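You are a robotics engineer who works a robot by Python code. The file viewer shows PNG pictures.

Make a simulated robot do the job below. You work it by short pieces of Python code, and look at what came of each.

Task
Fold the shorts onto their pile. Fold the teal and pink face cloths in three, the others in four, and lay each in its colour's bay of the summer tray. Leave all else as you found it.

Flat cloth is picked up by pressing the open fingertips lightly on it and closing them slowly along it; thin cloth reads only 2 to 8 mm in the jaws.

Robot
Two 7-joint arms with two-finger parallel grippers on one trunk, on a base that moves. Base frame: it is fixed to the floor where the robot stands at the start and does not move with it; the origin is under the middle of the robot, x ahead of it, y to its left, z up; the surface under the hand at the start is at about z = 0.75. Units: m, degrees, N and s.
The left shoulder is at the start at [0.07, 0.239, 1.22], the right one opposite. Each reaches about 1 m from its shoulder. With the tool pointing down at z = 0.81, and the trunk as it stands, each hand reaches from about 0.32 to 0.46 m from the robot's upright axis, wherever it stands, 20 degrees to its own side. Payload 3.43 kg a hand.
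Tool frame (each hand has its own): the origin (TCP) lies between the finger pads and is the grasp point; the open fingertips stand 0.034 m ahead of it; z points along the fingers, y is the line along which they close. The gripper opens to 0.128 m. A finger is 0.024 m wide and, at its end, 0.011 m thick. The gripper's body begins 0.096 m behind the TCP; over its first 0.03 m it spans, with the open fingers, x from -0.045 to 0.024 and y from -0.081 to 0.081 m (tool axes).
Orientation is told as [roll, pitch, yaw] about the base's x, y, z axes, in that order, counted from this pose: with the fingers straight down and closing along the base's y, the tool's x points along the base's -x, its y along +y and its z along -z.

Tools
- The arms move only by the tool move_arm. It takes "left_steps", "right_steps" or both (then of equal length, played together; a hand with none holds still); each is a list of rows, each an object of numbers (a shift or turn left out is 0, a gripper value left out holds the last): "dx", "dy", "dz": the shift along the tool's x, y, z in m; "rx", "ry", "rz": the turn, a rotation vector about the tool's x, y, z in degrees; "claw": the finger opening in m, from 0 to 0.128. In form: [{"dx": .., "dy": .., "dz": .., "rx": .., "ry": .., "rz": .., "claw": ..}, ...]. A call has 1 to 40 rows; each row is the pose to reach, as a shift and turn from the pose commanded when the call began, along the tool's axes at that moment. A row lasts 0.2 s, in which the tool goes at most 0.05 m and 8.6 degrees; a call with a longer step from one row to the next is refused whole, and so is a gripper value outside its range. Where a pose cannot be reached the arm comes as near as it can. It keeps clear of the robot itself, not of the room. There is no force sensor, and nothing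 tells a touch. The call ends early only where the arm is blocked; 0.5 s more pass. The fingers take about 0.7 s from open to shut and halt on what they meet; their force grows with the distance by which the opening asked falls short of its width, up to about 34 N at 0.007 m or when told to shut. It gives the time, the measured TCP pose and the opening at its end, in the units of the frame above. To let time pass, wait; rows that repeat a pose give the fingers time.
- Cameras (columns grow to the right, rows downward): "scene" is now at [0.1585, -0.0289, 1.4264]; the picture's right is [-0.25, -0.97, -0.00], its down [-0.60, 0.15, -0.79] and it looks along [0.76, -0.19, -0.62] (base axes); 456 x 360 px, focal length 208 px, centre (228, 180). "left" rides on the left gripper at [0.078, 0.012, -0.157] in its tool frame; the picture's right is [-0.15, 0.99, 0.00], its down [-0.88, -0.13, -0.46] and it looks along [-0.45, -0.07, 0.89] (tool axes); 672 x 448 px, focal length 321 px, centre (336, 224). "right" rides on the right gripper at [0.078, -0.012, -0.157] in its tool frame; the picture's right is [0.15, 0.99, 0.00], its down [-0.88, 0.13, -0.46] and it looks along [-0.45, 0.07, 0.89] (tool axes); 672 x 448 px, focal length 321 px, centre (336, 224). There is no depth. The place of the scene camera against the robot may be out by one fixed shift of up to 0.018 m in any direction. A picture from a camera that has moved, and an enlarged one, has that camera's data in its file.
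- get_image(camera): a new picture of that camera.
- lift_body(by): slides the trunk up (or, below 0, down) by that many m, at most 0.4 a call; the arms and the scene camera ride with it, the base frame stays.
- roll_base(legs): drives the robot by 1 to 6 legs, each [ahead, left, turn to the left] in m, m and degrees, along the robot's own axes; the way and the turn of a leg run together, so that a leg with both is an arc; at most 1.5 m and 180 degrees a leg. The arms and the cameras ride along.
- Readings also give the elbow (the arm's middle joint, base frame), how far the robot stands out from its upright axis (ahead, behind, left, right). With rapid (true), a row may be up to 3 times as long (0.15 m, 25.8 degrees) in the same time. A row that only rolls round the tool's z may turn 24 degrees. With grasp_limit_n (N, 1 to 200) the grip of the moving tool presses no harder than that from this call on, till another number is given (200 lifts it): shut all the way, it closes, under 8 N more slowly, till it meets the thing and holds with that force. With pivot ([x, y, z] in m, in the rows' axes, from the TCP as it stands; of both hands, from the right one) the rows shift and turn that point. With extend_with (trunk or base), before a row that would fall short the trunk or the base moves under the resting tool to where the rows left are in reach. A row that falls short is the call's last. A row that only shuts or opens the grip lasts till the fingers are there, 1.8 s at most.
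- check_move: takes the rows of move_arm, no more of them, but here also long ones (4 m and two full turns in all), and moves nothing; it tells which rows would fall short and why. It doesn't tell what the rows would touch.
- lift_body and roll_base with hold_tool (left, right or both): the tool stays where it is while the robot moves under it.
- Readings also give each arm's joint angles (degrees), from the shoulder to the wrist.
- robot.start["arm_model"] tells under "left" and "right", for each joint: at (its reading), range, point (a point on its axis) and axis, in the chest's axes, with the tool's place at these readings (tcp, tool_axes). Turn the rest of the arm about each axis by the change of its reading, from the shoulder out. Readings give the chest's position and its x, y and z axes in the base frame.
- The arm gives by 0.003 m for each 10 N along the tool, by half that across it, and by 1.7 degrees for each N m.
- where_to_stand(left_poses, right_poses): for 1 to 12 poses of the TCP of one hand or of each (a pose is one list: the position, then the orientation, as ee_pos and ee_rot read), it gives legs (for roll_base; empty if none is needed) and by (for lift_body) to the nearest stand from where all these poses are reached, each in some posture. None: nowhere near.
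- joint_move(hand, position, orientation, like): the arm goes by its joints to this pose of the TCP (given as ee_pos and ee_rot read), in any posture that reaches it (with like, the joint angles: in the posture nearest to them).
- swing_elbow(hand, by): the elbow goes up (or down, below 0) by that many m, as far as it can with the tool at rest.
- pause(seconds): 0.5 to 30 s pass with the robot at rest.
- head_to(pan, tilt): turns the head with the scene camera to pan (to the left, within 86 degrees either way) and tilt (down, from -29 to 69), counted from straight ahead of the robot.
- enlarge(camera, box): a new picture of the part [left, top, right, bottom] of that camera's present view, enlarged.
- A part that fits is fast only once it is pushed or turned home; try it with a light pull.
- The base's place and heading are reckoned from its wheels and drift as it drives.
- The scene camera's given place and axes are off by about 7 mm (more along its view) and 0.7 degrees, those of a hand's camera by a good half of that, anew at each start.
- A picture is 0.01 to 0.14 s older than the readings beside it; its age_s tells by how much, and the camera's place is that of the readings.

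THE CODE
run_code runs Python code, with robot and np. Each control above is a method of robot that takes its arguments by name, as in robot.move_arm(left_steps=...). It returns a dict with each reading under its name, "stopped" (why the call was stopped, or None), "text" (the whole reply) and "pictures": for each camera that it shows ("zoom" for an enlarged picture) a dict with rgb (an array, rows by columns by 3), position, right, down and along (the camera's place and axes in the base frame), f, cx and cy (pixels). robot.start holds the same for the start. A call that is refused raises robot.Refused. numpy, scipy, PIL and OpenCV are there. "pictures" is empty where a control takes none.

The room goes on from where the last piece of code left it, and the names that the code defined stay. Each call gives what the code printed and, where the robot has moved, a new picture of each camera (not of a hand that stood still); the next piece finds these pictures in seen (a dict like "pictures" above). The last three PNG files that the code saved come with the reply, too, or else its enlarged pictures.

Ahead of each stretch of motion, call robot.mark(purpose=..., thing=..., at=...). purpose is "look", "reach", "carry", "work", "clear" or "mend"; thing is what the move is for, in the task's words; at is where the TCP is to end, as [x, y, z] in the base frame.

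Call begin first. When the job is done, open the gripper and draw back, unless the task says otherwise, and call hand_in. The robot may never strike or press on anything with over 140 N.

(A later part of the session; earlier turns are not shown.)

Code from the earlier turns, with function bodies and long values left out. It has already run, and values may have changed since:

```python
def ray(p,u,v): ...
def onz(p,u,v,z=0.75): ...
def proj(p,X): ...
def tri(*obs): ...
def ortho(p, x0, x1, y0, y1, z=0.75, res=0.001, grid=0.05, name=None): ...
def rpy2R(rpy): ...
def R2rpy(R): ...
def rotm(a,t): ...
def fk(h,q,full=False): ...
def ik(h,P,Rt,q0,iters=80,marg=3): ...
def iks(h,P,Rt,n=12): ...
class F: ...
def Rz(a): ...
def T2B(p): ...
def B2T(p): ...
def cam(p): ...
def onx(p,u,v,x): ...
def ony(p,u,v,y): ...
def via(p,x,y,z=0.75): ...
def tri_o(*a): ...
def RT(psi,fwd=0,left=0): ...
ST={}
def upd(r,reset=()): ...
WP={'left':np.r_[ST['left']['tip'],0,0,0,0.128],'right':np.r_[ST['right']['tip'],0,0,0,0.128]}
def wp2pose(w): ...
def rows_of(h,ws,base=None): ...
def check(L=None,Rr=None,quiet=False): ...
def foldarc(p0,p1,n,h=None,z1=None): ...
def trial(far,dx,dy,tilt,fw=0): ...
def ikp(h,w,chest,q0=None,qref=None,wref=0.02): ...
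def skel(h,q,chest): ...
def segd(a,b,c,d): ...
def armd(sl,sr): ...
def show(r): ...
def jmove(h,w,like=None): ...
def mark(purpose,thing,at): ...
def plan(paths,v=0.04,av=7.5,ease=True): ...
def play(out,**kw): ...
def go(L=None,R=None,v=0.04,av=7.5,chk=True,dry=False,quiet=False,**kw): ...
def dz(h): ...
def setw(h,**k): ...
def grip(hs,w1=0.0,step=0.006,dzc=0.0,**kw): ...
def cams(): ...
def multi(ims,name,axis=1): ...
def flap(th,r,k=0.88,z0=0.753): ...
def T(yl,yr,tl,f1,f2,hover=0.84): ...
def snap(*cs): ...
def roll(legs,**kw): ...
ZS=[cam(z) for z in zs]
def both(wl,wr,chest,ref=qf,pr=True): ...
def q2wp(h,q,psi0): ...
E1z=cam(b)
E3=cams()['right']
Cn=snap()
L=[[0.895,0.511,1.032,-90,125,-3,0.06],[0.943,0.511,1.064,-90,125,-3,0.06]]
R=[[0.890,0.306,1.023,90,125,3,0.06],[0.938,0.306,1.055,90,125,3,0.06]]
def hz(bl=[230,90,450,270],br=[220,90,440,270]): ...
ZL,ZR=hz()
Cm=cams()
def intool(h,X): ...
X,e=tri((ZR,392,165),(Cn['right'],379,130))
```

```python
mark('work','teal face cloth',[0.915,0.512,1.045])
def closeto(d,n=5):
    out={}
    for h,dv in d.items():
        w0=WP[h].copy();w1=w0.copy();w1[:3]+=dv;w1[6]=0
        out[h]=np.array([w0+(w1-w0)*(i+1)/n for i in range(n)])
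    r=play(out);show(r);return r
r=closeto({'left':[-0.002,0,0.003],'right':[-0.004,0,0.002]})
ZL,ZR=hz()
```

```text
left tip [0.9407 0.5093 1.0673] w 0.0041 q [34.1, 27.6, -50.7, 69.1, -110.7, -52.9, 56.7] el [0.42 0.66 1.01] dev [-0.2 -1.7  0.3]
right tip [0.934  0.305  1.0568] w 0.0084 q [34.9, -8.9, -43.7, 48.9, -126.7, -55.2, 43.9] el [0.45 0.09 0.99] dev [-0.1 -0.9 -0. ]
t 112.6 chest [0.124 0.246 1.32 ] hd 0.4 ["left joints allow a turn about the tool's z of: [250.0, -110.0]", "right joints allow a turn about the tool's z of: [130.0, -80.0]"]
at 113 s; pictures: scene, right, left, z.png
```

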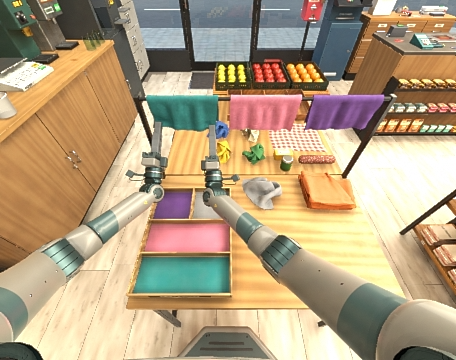

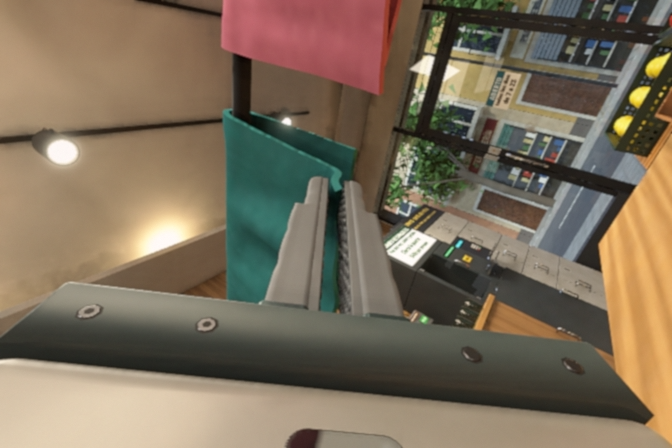

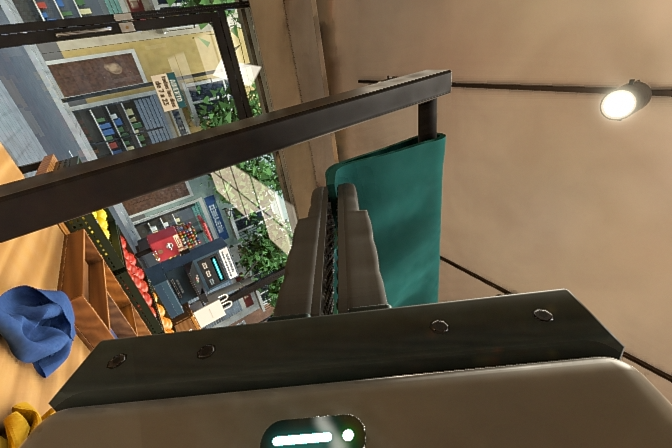

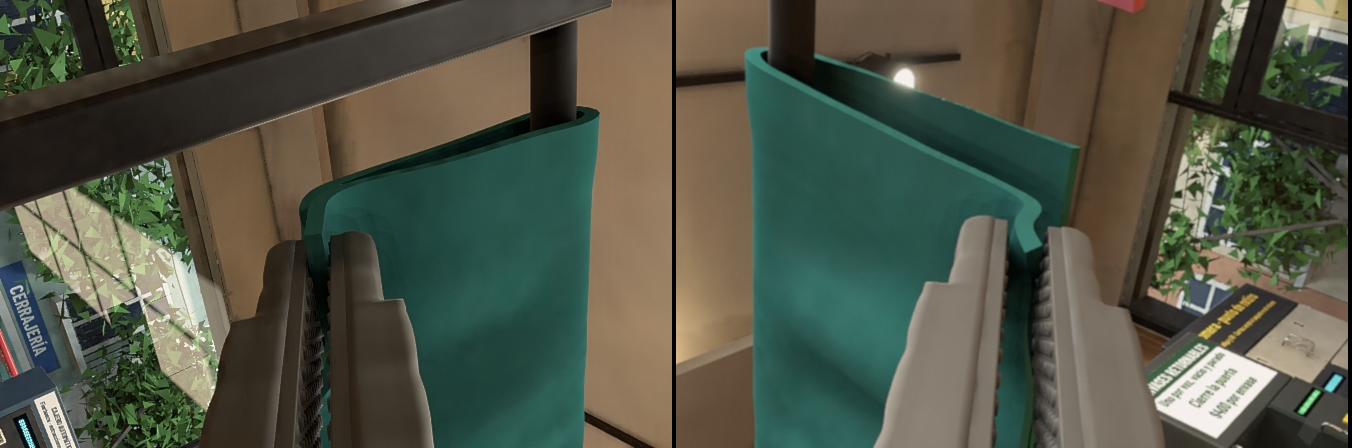

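```python
def pair(P,yc,half,tl=0,c=0):
    # P rows: (x,z,fwd[,yc[,claw]])
    L=[];R=[]
    for p in P:
        y=p[3] if len(p)>3 and p[3] is not None else yc;cl=p[4] if len(p)>4 else c
        L.append([p[0],y+half,p[1],-90,p[2],-tl,cl]);R.append([p[0],y-half,p[1],90,p[2],tl,cl])
    return L,R
mark('carry','teal face cloth',[0.68,0.51,1.07])
L,R=pair([(0.88,1.08,118),(0.79,1.08,102),(0.71,1.07,85)],0.408,0.104,3)
L2,R2=pair([(0.68,1.06,70,0.25),(0.64,1.03,55,0.06)],0.408,0.104,0)
go(L+L2,R+R2,dry=True)
r=go(L,R,v=0.018)
```

```text
CHECK 18 left hand would fall short: row 11, 17, 18 (row 11: joint 4 at its end (1 is at the shoulder); short by 0.047 m and 3.0 degrees; another posture of the arm reaches the last pose; with extend_with the robot looks for a place from which the rows are in reach)
right hand would fall short: row 13, 14, 15, 16, 17, 18 (row 13: joint 4 at its end (1 is at the shoulder); short by 0.017 m and 1.0 degrees; the last pose is in reach with the trunk moved by 0.1 m; with extend_with the robot looks for a place from which the rows are in reach)
left tip [0.7105 0.5127 1.0701] w 0.0035 q [11.8, 53.0, -43.9, 138.8, -32.8, -61.2, -14.6] el [0.26 0.81 1.06] dev [ 0.5  0.7 -0.1]
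right tip [0.7101 0.304  1.0699] w 0.0039 q [5.7, -7.0, -47.6, 121.0, -54.2, -60.8, -51.7] el [0.25 0.08 0.9 ] dev [ 0.1 -0.  -0.2]
t 116.2 chest [0.119 0.243 1.32 ] hd 0.4 ["left joints allow a turn about the tool's z of: [180.0, -230.0]", "right joints allow a turn about the tool's z of: [0.0, -180.0]"]
at 116 s; pictures: scene, right, left
```

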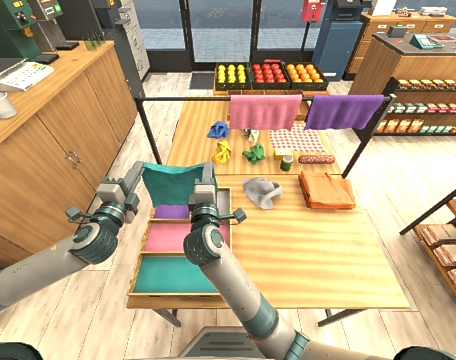

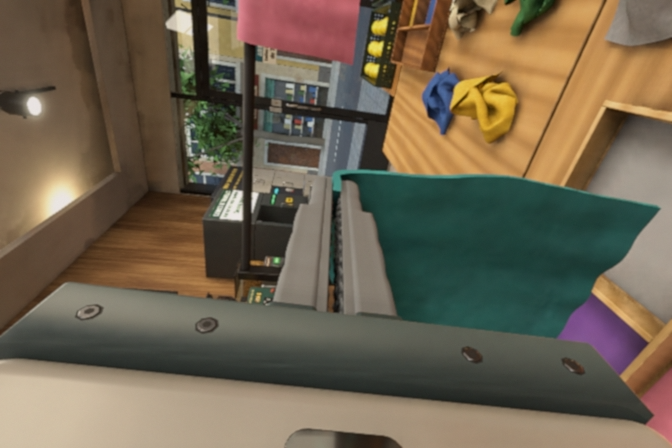

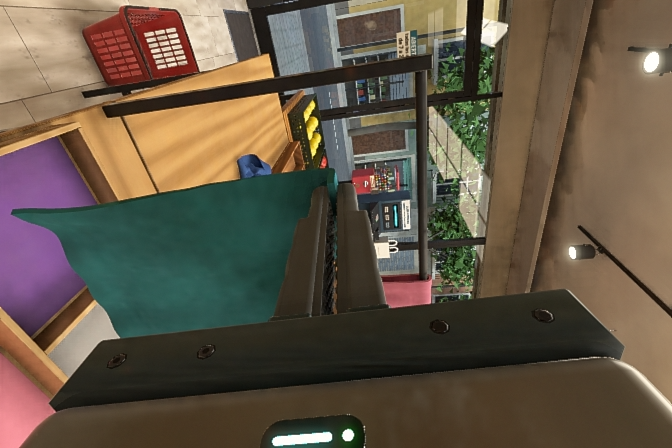

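```python
Cn=cams()
print(ony(Cn['left'],12,211,0.531),ony(Cn['right'],660,208,0.285))
print(tri((Cn['left'],12,211),(Cn['scene'],156,203)))
yc=0.065
P=[(0.72,1.06,62,0.27),(0.71,1.02,30,0.10),(0.70,0.985,15,yc),(0.64,0.94,10,yc),(0.57,0.875,5,yc),(0.515,0.825,0,yc),(0.54,0.805,-20,yc),(0.58,0.77,-35,yc)]
go(*pair(P,yc,0.105),dry=True);
```

```text
[0.696  0.531  0.8547] [0.7048 0.285  0.8466]
(array([0.7224, 0.5255, 0.844 ]), [array([25.8, -9.1]), array([-0.2,  4. ])])
CHECK 23 left hand would fall short: row 15, 16, 17, 18, 19 (row 15: the arm would meet the other arm; short by 0.01 m and 0.0 degrees; the last pose is in reach with the trunk moved by -0.05 m; with extend_with the robot looks for a place from which the rows are in reach)
at 121 s; pictures: scene
```

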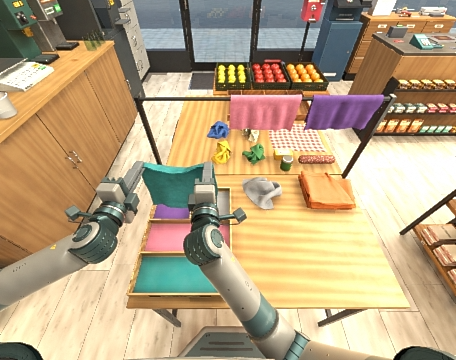

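```python
mark('carry','teal face cloth',[0.69,0.17,1.03])
r=go(*pair([(0.715,1.06,62,0.27),(0.705,1.025,32,0.11),(0.70,0.995,15,yc)],yc,0.105),v=0.03)
P=[(0.675,0.965,12,yc),(0.62,0.92,10,yc),(0.56,0.868,5,yc),(0.515,0.825,0,yc),(0.54,0.805,-20,yc),(0.58,0.77,-35,yc)]
go(*pair(P,yc,0.105),dry=True);
```

```text
left tip [0.7007 0.1704 0.9954] w 0.0037 q [78.7, 7.5, -85.9, 101.1, 64.1, -95.1, 1.1] el [0.6  0.51 1.24] dev [0.6 0.3 0.4]
right tip [ 0.701  -0.0397  0.994 ] w 0.0039 q [51.0, 48.2, -47.9, 120.6, 59.3, -103.1, -34.2] el [ 0.44 -0.3   1.14] dev [ 0.9  0.2 -1. ]
t 129.5 chest [0.122 0.241 1.318] hd 0.4 ["left joints allow a turn about the tool's z of: [180.0, -180.0]", "right joints allow a turn about the tool's z of: [210.0, -140.0]"]
CHECK 13 every row is in reach
at 130 s; pictures: scene, right, left
```

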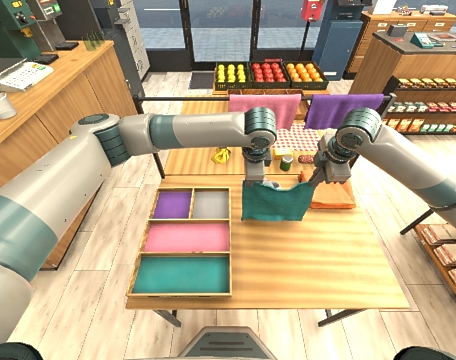

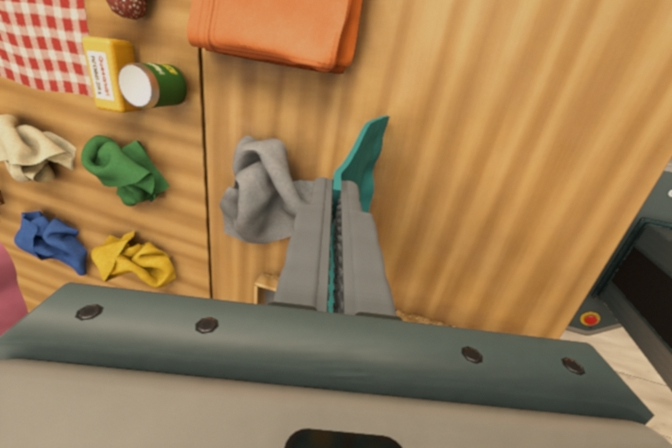

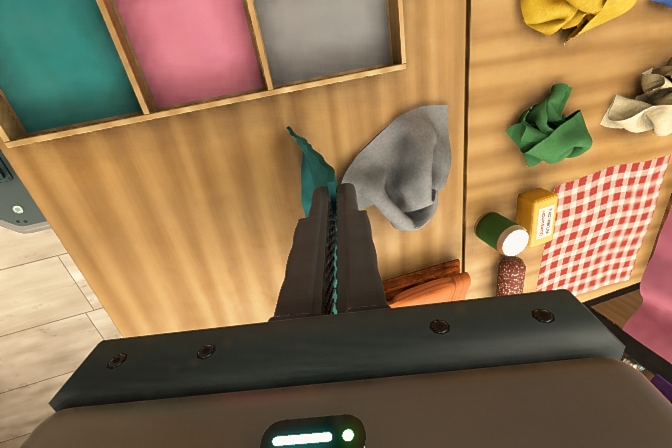

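```python
mark('work','teal face cloth',[0.52,0.17,0.87])
P=[(0.685,0.978,14,yc),(0.655,0.958,13,yc),(0.61,0.925,10,yc),(0.555,0.872,5,yc),(0.515,0.832,0,yc)]
r=go(*pair(P,yc,0.105),v=0.014)
def tops(x0,x1,y0,y1,z=0.755,res=0.0006,cs=('left','right'),name='o.png',axis=1):
    C=snap(*cs);multi([ortho(C[c],x0,x1,y0,y1,z=z,res=res,grid=0.02) for c in cs],name,axis);return C
Cn=tops(0.44,0.76,-0.1,0.24)
```

```text
left tip [0.5155 0.1719 0.8311] w 0.0037 q [61.0, 7.2, -95.0, 109.6, 59.9, -91.9, 12.9] el [0.56 0.51 1.11] dev [ 0.5  1.8 -0.9]
right tip [ 0.516  -0.0388  0.8321] w 0.0039 q [29.3, 54.3, -55.5, 129.8, 54.0, -95.1, -26.6] el [ 0.34 -0.33  1.09] dev [1.1 1.1 0.1]
t 134.2 chest [0.122 0.241 1.321] hd 0.4 ["left joints allow a turn about the tool's z of: [200.0, -180.0]", "right joints allow a turn about the tool's z of: [210.0, -150.0]"]
at 134 s; pictures: scene, right, left, o.png
```

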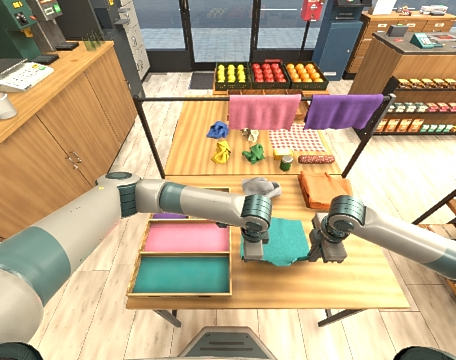

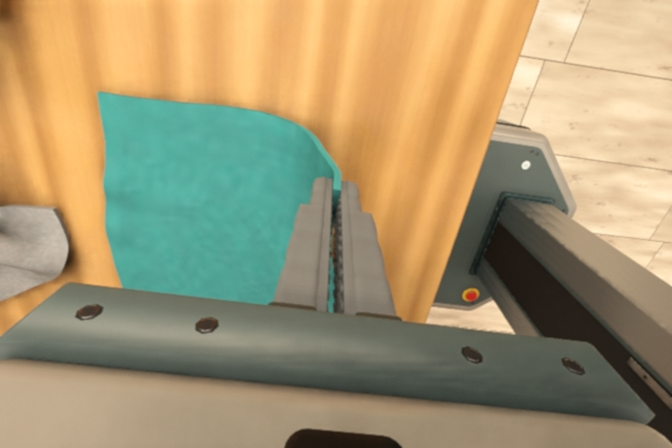

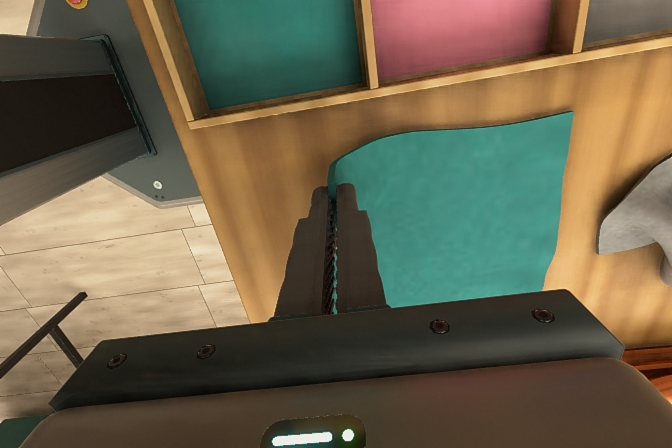

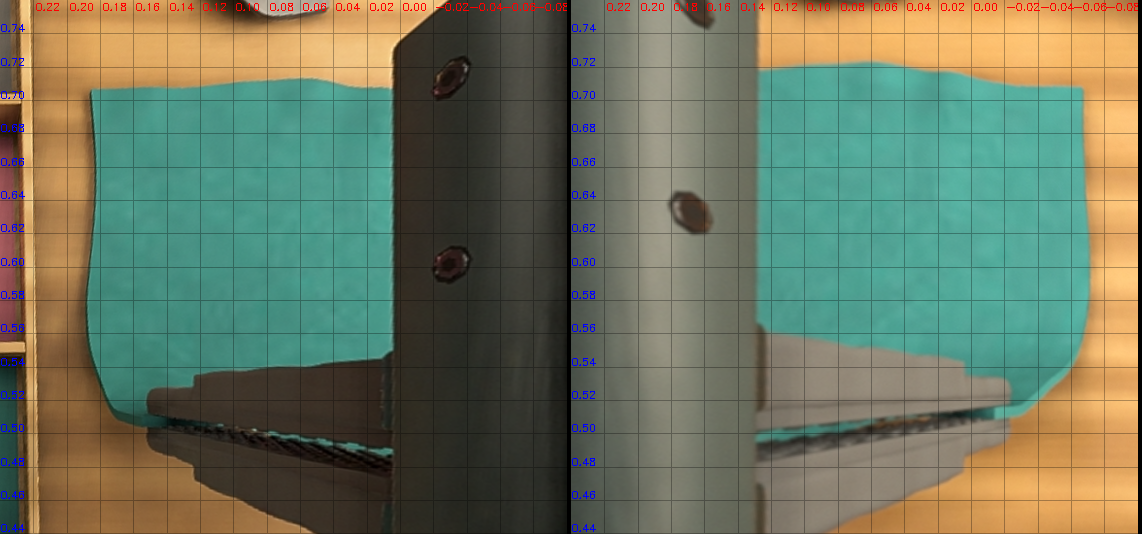

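```python
mark('work','teal face cloth',[0.62,0.17,0.795])
P=[(0.548,0.822,-14),(0.583,0.798,-28),(0.602,0.769,-38)]
r=go(*pair(P,yc,0.105),v=0.014)
Cn=tops(0.44,0.76,-0.1,0.24,z=0.757)
```

```text
left tip [0.6019 0.171  0.7688] w 0.0037 q [58.4, -6.5, -86.1, 42.9, 91.5, -96.8, -40.6] el [0.54 0.4  1.1 ] dev [-0.2  0.8 -0.1]
right tip [ 0.6018 -0.0395  0.7697] w 0.0039 q [52.3, 33.7, -75.3, 70.1, 85.1, -103.6, -54.1] el [ 0.49 -0.21  1.1 ] dev [-0.3  0.4  0.7]
t 137.3 chest [0.123 0.242 1.32 ] hd 0.4 ["left joints allow a turn about the tool's z of: [130.0, -210.0]", "right joints allow a turn about the tool's z of: [230.0, -110.0]"]
at 137 s; pictures: scene, right, left, o.png
```

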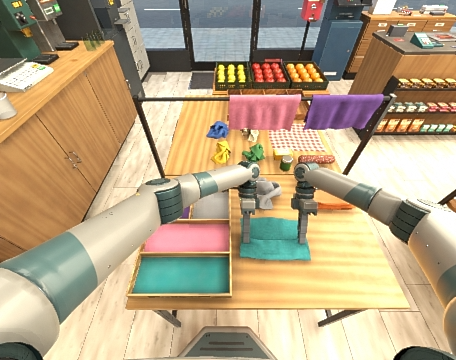

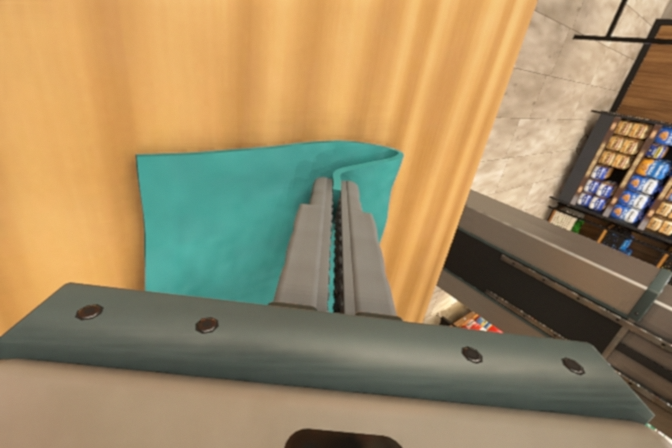

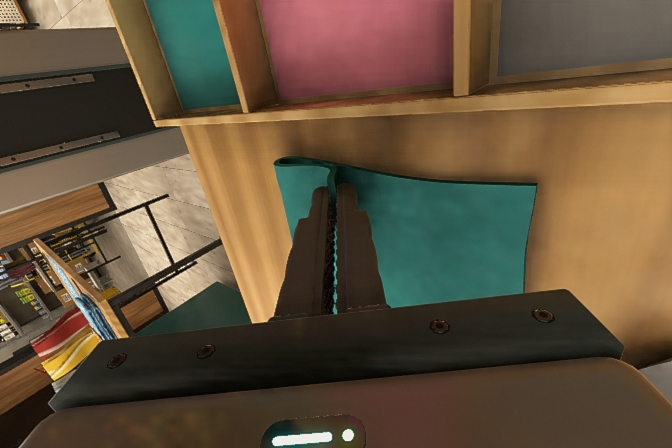

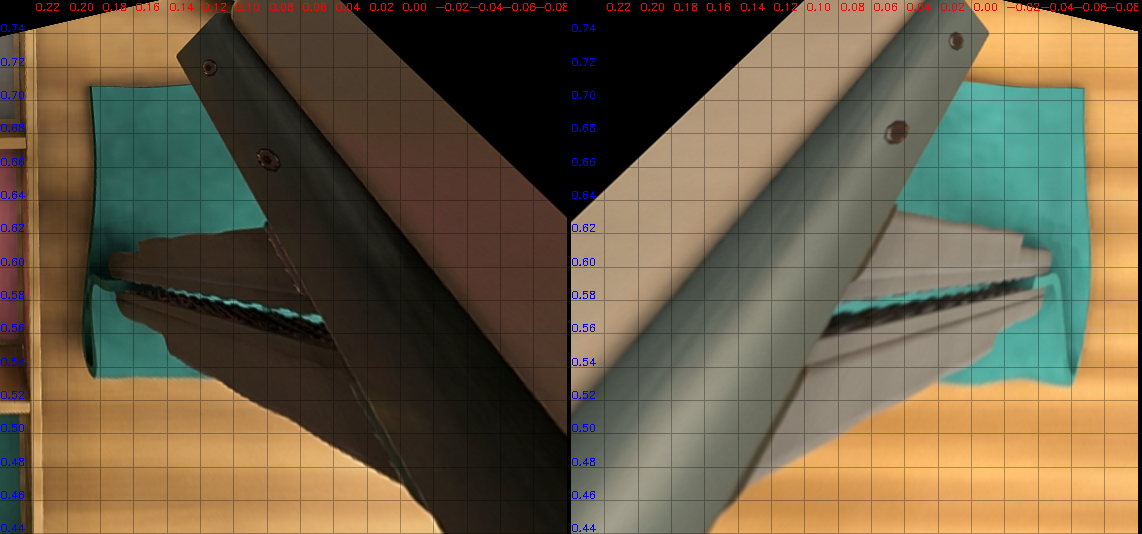

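```python
mark('clear','teal face cloth',[0.64,0.17,0.82])
L,R=pair([(0.604,0.773,-38,yc,0.018),(0.622,0.777,-36,yc,0.02),(0.65,0.795,-25,yc,0.03)],yc,0.105)
r=go(L,R,v=[0.003,0.01,0.015],quiet=True)
mark('reach','teal face cloth',[0.694,0.171,0.81])
r=go([[0.694,0.171,0.785,-90,-4,0,0.036]],[[0.694,-0.049,0.785,90,-4,0,0.036]],v=0.02)
Cn=tops(0.44,0.76,-0.1,0.24,z=0.757)
```

```text
left tip [0.6938 0.1702 0.7849] w 0.0357 q [64.6, 2.6, -92.3, 71.3, 70.1, -80.4, -19.5] el [0.57 0.47 1.14] dev [-0.3 -1.  -0.1]
right tip [ 0.6934 -0.0482  0.7848] w 0.0357 q [52.6, 43.4, -73.0, 91.5, 65.9, -83.6, -44.0] el [ 0.46 -0.27  1.12] dev [-0.6  0.8 -0.2]
t 141.0 chest [0.123 0.242 1.32 ] hd 0.4 ["left joints allow a turn about the tool's z of: [150.0, -220.0]", "right joints allow a turn about the tool's z of: [240.0, -130.0]"]
at 141 s; pictures: scene, right, left, o.png
```

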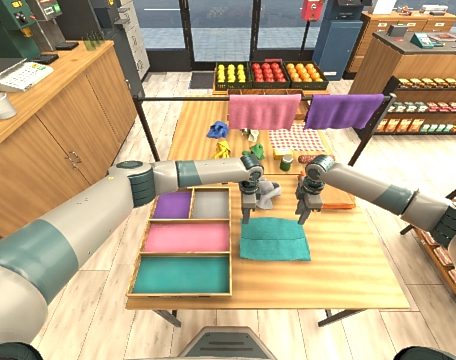

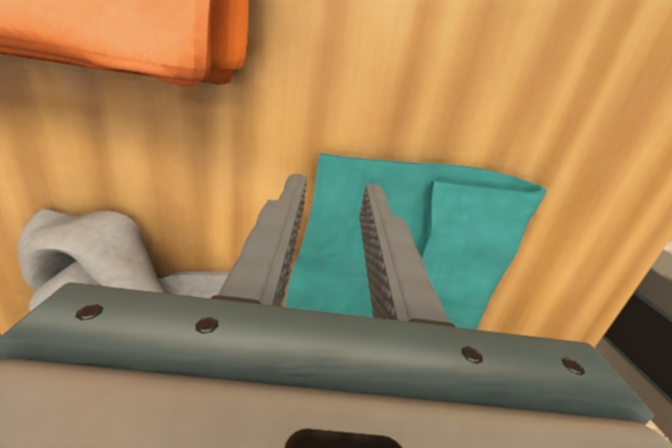

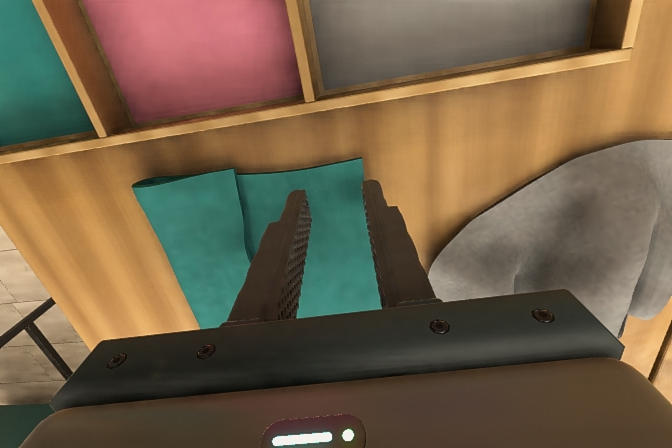

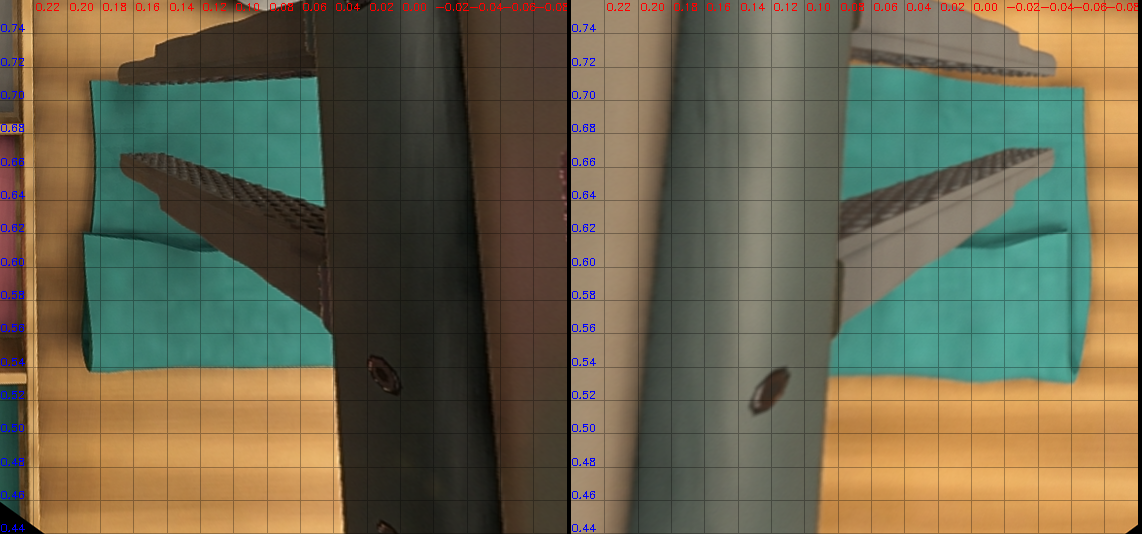

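```python
mark('reach','teal face cloth',[0.698,0.170,0.783])
r=go([[0.699,0.170,0.765,-90,-4,0,0.036],[0.699,0.170,0.750,-90,-4,0,0.036]],[[0.696,-0.049,0.765,90,-4,0,0.036],[0.696,-0.049,0.750,90,-4,0,0.036]],v=[0.012,0.007])
ZL,ZR=hz([250,130,430,250],[250,130,430,250])
```

```text
left tip [0.6986 0.17   0.7524] w 0.0358 q [62.1, 0.9, -92.8, 65.3, 68.9, -77.7, -23.0] el [0.57 0.46 1.12] dev [-0.4 -0.2  2.4]
right tip [ 0.6965 -0.0491  0.7518] w 0.0357 q [50.6, 41.7, -73.6, 87.1, 64.4, -80.5, -46.0] el [ 0.46 -0.25  1.11] dev [ 0.5 -0.2  1.8]
t 142.4 chest [0.122 0.242 1.32 ] hd 0.4 ["left joints allow a turn about the tool's z of: [150.0, -220.0]", "right joints allow a turn about the tool's z of: [280.0, -130.0]"]
at 142 s; pictures: scene, right, left, z.png
```

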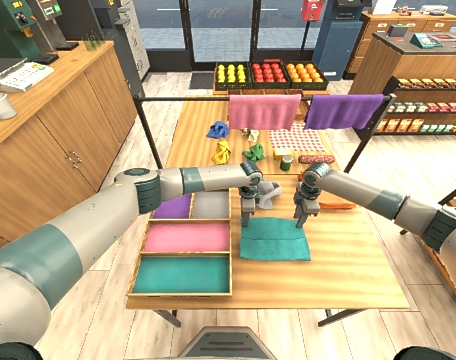

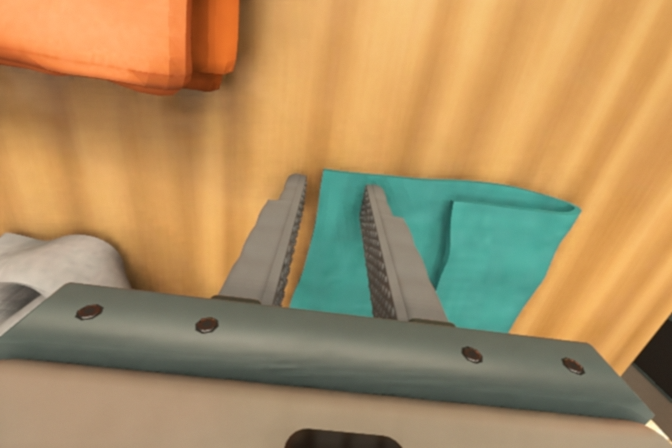

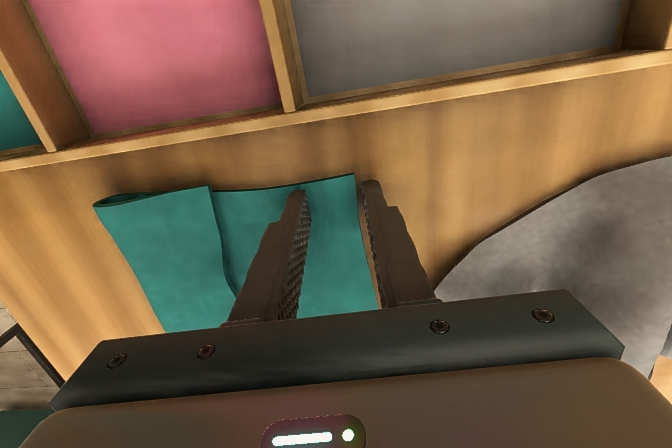

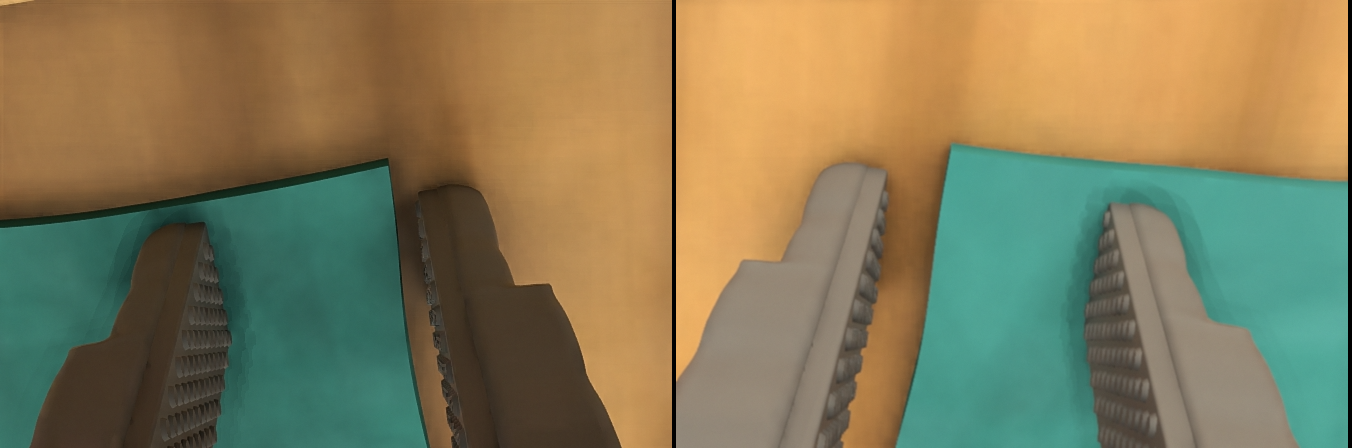

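```python
mark('work','teal face cloth',[0.698,0.170,0.783])
def pinch(hs,z,n=5,**k):
    out={}
    for h in hs:
        w1=setw(h,z=z,**k);c0=WP[h][6]
        rows=[w1.copy()]
        for i in range(n):
            w=w1.copy();w[6]=c0*(1-(i+1)/n);rows.append(w)
        out[h]=np.array(rows)
    r=play(out);show(r);return r
r=pinch(['left','right'],0.7485,n=5,fwd=-2.5)
ZL,ZR=hz([250,130,430,250],[250,130,430,250])
```

```text
left tip [0.6983 0.1706 0.7521] w 0.0083 q [62.6, 1.4, -94.1, 66.9, 68.6, -76.2, -21.6] el [0.56 0.46 1.12] dev [-0.6  0.7  3.6]
right tip [ 0.6958 -0.0486  0.7526] w 0.0071 q [50.2, 42.1, -73.6, 88.1, 63.2, -79.8, -45.3] el [ 0.45 -0.26  1.11] dev [-0.1  0.5  4.1]
t 149.4 chest [0.121 0.242 1.32 ] hd 0.4 ["left joints allow a turn about the tool's z of: [150.0, -220.0]", "right joints allow a turn about the tool's z of: [280.0, -130.0]"]
at 149 s; pictures: scene, right, left, z.png
```

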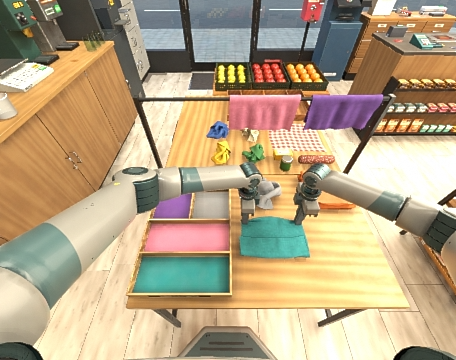

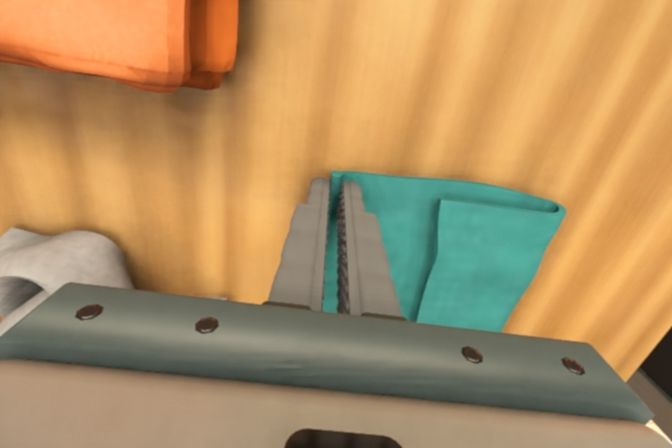

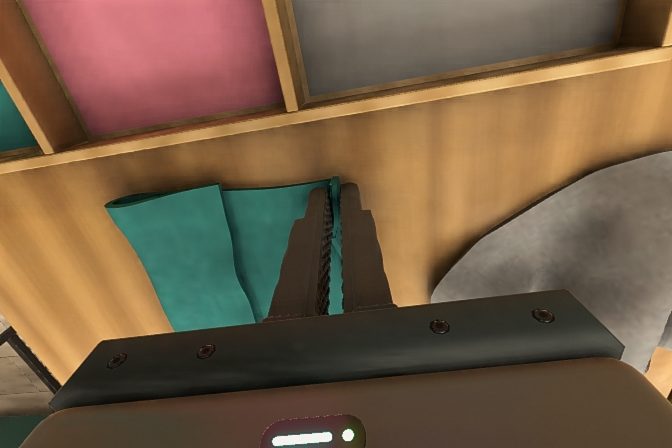

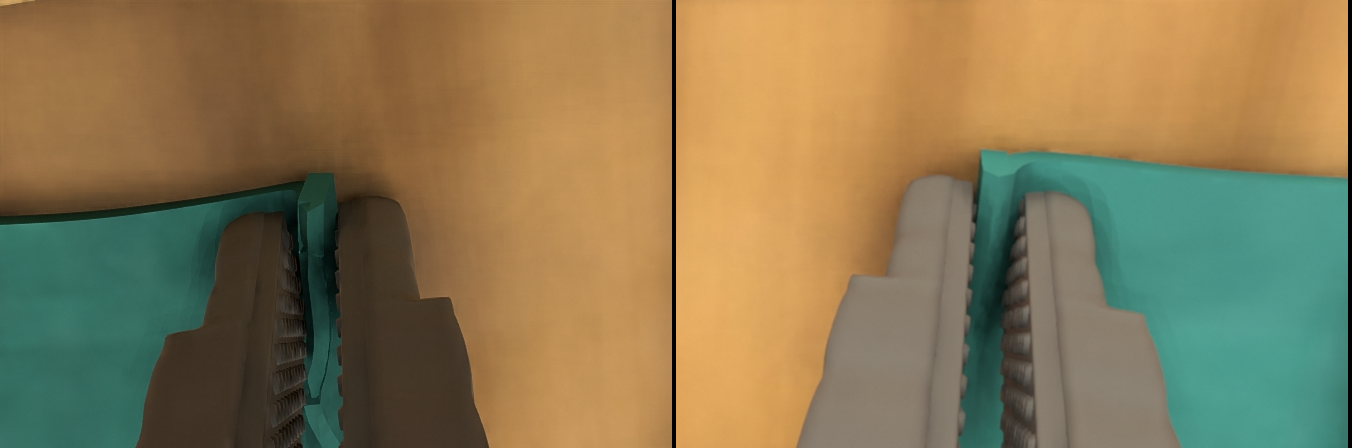

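```python
Cn=cams()
print(onz(Cn['left'],220,185,0.76),onz(Cn['left'],106,207,0.758),onz(Cn['right'],440,200,0.76),onz(Cn['right'],566,208,0.758))
mark('work','teal face cloth',[0.56,0.170,0.80])
P=[(0.690,0.778,3),(0.665,0.803,12),(0.630,0.811,24),(0.598,0.797,35),(0.580,0.776,42)]
L=[[x,0.169,z,-90,f,0,0] for x,z,f in P];R=[[x-0.002,-0.048,z,90,f,0,0] for x,z,f in P]
r=go(L,R,v=0.013)
Cn=tops(0.48,0.72,-0.1,0.24,z=0.76)
ZL,ZR=hz([220,110,460,270],[220,110,460,270])
```

```text
[0.6284 0.1907 0.76  ] [0.5473 0.1855 0.758 ] [ 0.6324 -0.0571  0.76  ] [ 0.5461 -0.0615  0.758 ]
left tip [0.5796 0.1691 0.7763] w 0.0041 q [56.0, 1.4, -117.5, 107.7, 11.7, -99.6, 29.8] el [0.53 0.46 1.07] dev [-0.3  0.   0.3]
right tip [ 0.578  -0.0471  0.7758] w 0.004 q [21.0, 58.9, -77.4, 128.0, -11.0, -67.8, -2.0] el [ 0.29 -0.34  1.09] dev [ 0.   0.9 -0.2]
t 153.1 chest [0.121 0.24  1.32 ] hd 0.4 ["left joints allow a turn about the tool's z of: [240.0, -220.0]", "right joints allow a turn about the tool's z of: [280.0, -210.0]"]
at 153 s; pictures: scene, right, left, o.png, z.png
```

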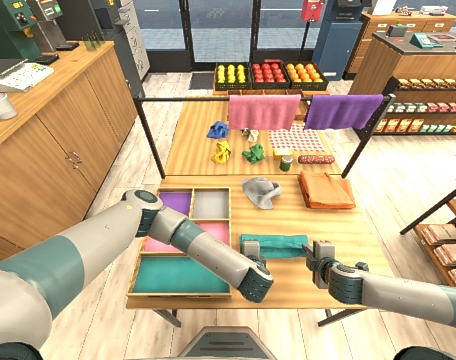

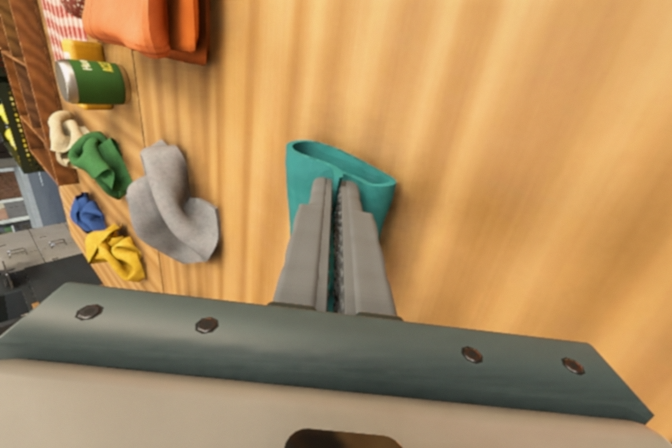

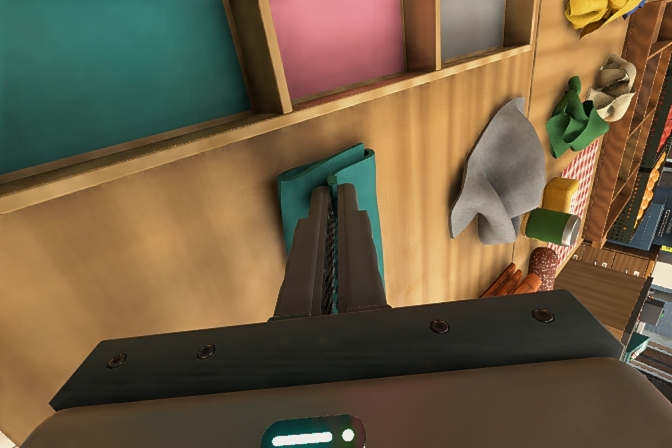

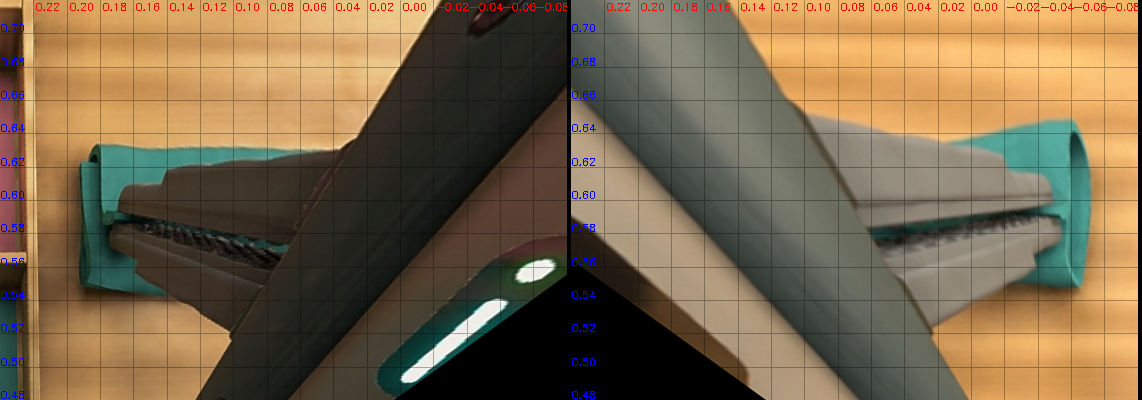

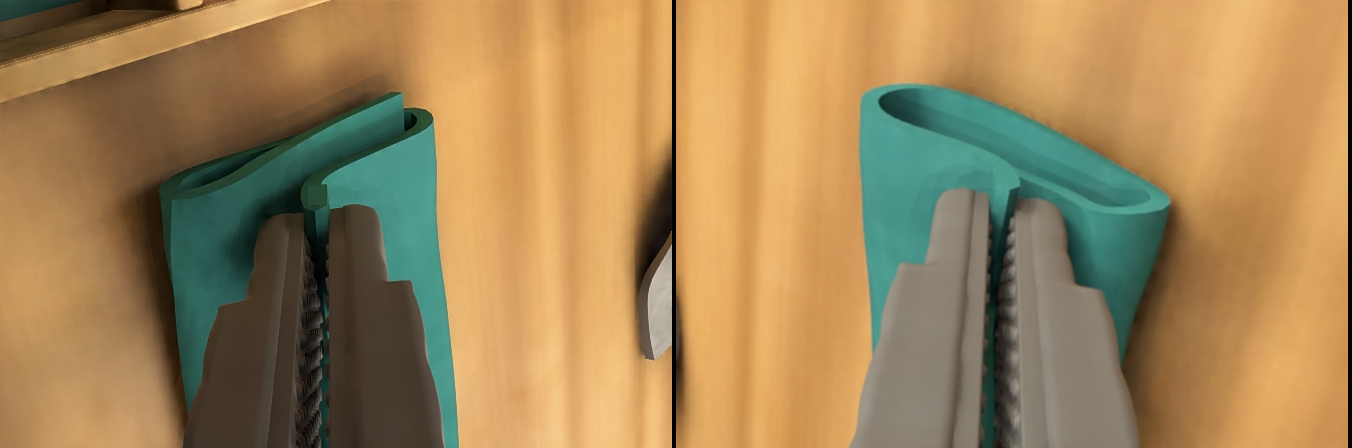

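```python
r=go([[0.576,0.169,0.773,-90,43,0,0]],[[0.568,-0.048,0.773,90,43,0,0]],v=0.006,quiet=True)
mark('clear','teal face cloth',[0.53,0.17,0.83])
L=[[0.574,0.169,0.777,-90,43,0,0.018],[0.553,0.169,0.780,-90,40,0,0.02],[0.535,0.169,0.81,-80,28,0,0.03]]
R=[[0.566,-0.048,0.777,90,43,0,0.018],[0.546,-0.048,0.780,90,40,0,0.02],[0.53,-0.048,0.81,80,28,0,0.03]]
r=go(L,R,v=[0.003,0.01,0.018])
Cn=tops(0.48,0.72,-0.1,0.24,z=0.76)
for tl in (0,):
    go([[0.59,0.152,0.80,0,0,0,0.04],[0.59,0.152,0.755,0,0,0,0.04],[0.59,0.152,0.83,0,0,0,0],[0.49,0.50,0.83,0,0,0,0],[0.49,0.50,0.765,0,0,0,0]],
       [[0.59,-0.032,0.80,0,0,0,0.04],[0.59,-0.032,0.755,0,0,0,0.04],[0.59,-0.032,0.83,0,0,0,0],[0.49,0.316,0.83,0,0,0,0],[0.49,0.316,0.765,0,0,0,0]],dry=True)
```

```text
left tip [0.5344 0.1694 0.8109] w 0.0303 q [54.8, 4.3, -105.7, 116.1, 25.1, -102.7, 33.1] el [0.53 0.48 1.06] dev [-0.5  0.5  1. ]
right tip [ 0.5301 -0.0485  0.811 ] w 0.0297 q [24.5, 62.3, -73.5, 137.9, 11.1, -76.3, -0.1] el [ 0.29 -0.36  1.12] dev [ 0.  -0.6  1. ]
t 156.2 chest [0.121 0.24  1.32 ] hd 0.4 ["left joints allow a turn about the tool's z of: [250.0, -200.0]", "right joints allow a turn about the tool's z of: [270.0, -210.0]"]
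CHECK 43 every row is in reach
at 156 s; pictures: scene, right, left, o.png
```

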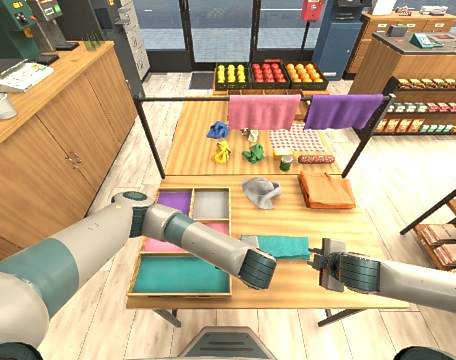

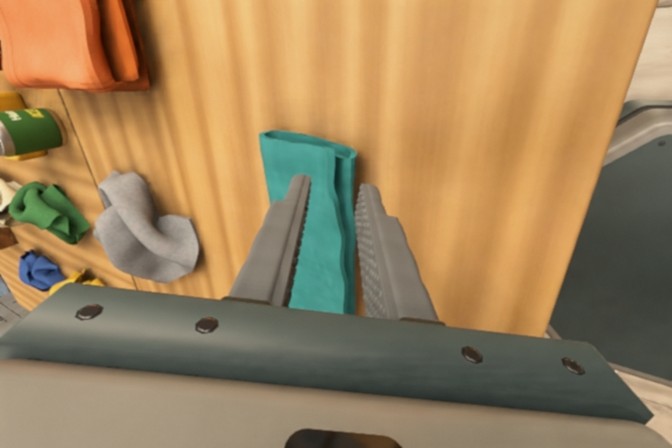

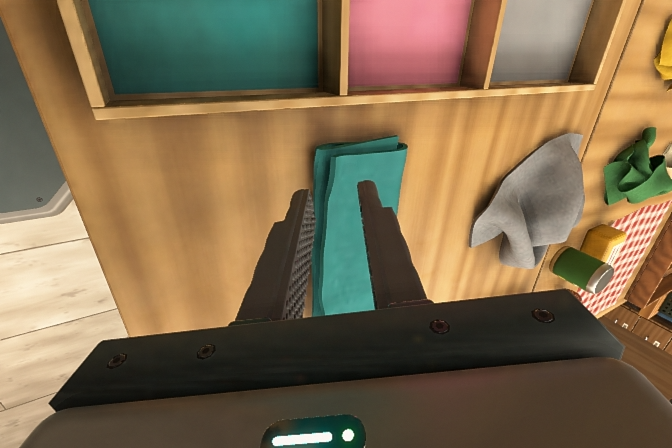

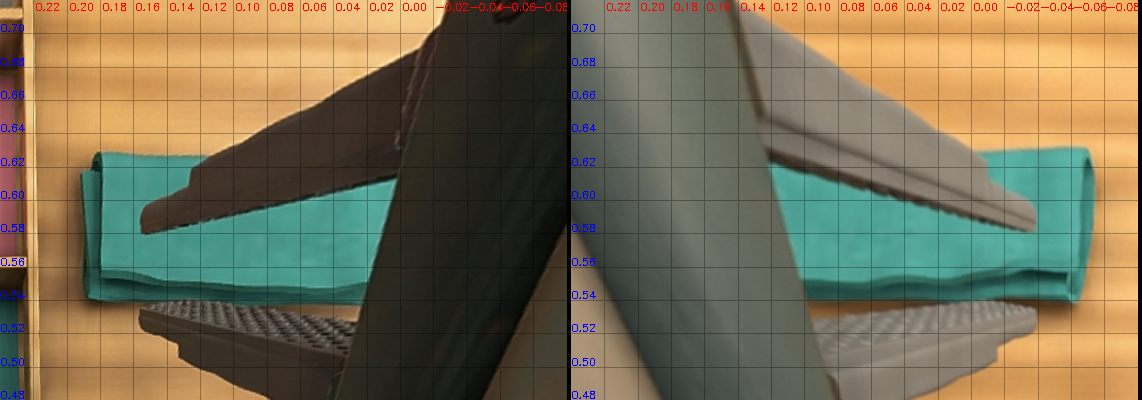

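```python
def ends(x,yc,half,z,tl,c,fwd=0): return [x,yc+half,z,0,fwd,-tl,c],[x,yc-half,z,0,fwd,tl,c]
def seq(*a): return [p[0] for p in a],[p[1] for p in a]
ys=0.0595;xs=0.586
go(*seq(ends(xs,ys,0.095,0.80,1,0.05),ends(xs,ys,0.095,0.755,1,0.05),ends(xs,ys,0.077,0.755,7,0.0),ends(xs,ys,0.077,0.83,7,0),ends(0.487,0.408,0.077,0.83,7,0),ends(0.487,0.408,0.077,0.765,7,0)),dry=True)
mark('reach','teal face cloth',[xs,ys+0.095,0.83])
r=go(*seq(ends(xs,ys,0.095,0.795,1,0.05)),v=0.03)
Cn=tops(0.48,0.72,-0.1,0.24,z=0.76)
```

```text
CHECK 46 every row is in reach
left tip [0.5861 0.156  0.7951] w 0.0504 q [40.8, 2.9, -68.9, 94.7, 40.5, -104.1, 74.8] el [0.47 0.47 1.  ] dev [0.2 1.5 0.1]
right tip [ 0.5858 -0.0339  0.7945] w 0.05 q [29.9, 47.5, -52.1, 115.4, 52.5, -93.1, 53.5] el [ 0.36 -0.29  1.07] dev [-0.2  1.5 -0.5]
t 159.4 chest [0.122 0.241 1.32 ] hd 0.4 ["left joints allow a turn about the tool's z of: [270.0, -120.0]", "right joints allow a turn about the tool's z of: [140.0, -240.0]"]
at 159 s; pictures: scene, right, left, o.png
```

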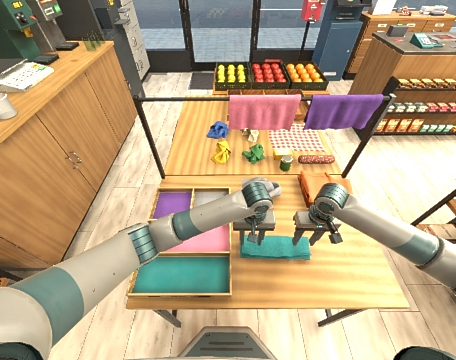

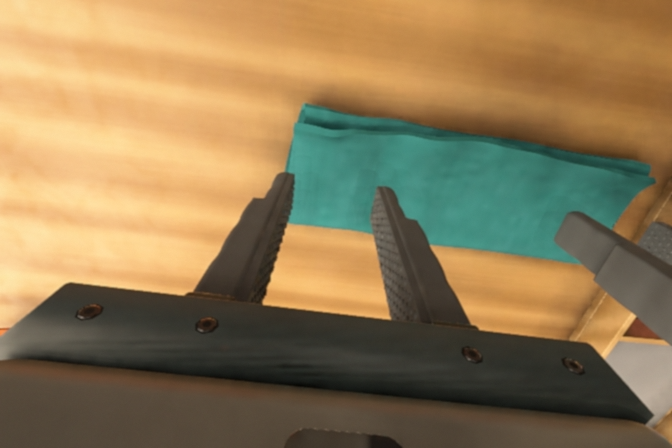

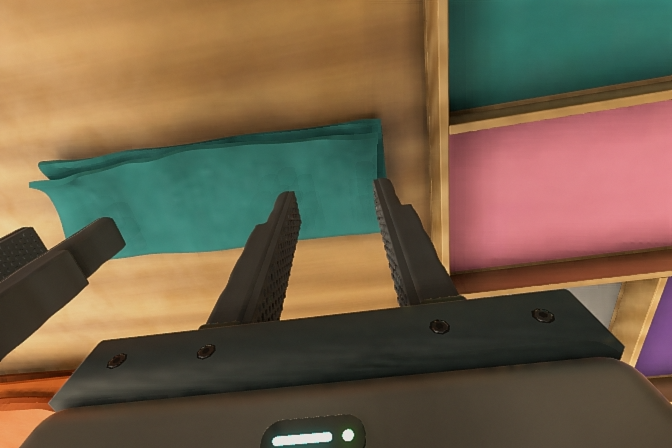

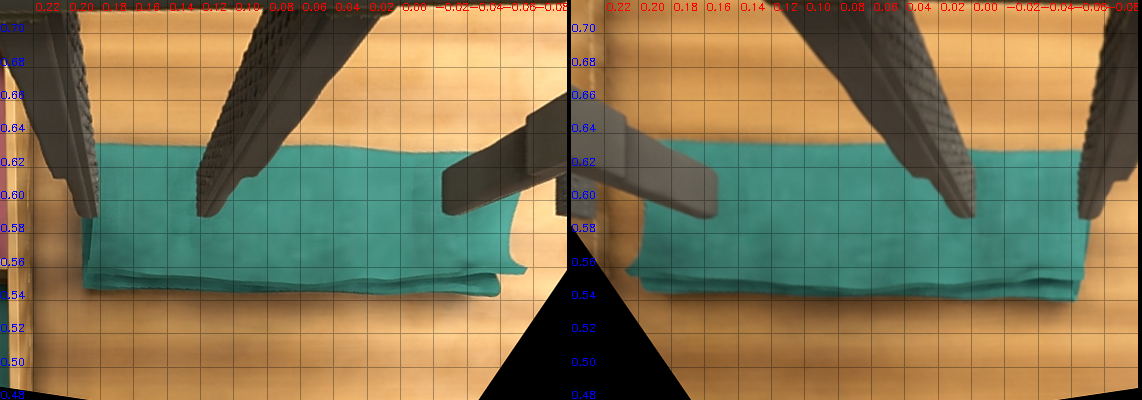

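```python
ys=0.0585
def ends2(xl,xr,yc,half,z,tl,c): return [xl,yc+half,z,0,0,-tl,c],[xr,yc-half,z,0,0,tl,c]
r=go(*seq(ends2(0.591,0.587,ys,0.0925,0.77,1,0.05),ends2(0.591,0.587,ys,0.0925,0.7555,1,0.05)),v=[0.012,0.006])
```

```text
left tip [0.5909 0.1518 0.7594] w 0.05 q [39.5, 2.2, -70.1, 89.2, 38.4, -99.3, 72.3] el [0.47 0.47 1.  ] dev [-0.   0.6  3.9]
right tip [ 0.5871 -0.0341  0.76  ] w 0.0496 q [27.9, 46.1, -53.3, 111.0, 49.5, -89.2, 51.3] el [ 0.35 -0.28  1.05] dev [-0.  -0.1  4.5]
t 160.9 chest [0.12  0.242 1.321] hd 0.4 ["left joints allow a turn about the tool's z of: [270.0, -100.0]", "right joints allow a turn about the tool's z of: [160.0, -240.0]"]
at 161 s; pictures: scene, right, left
```

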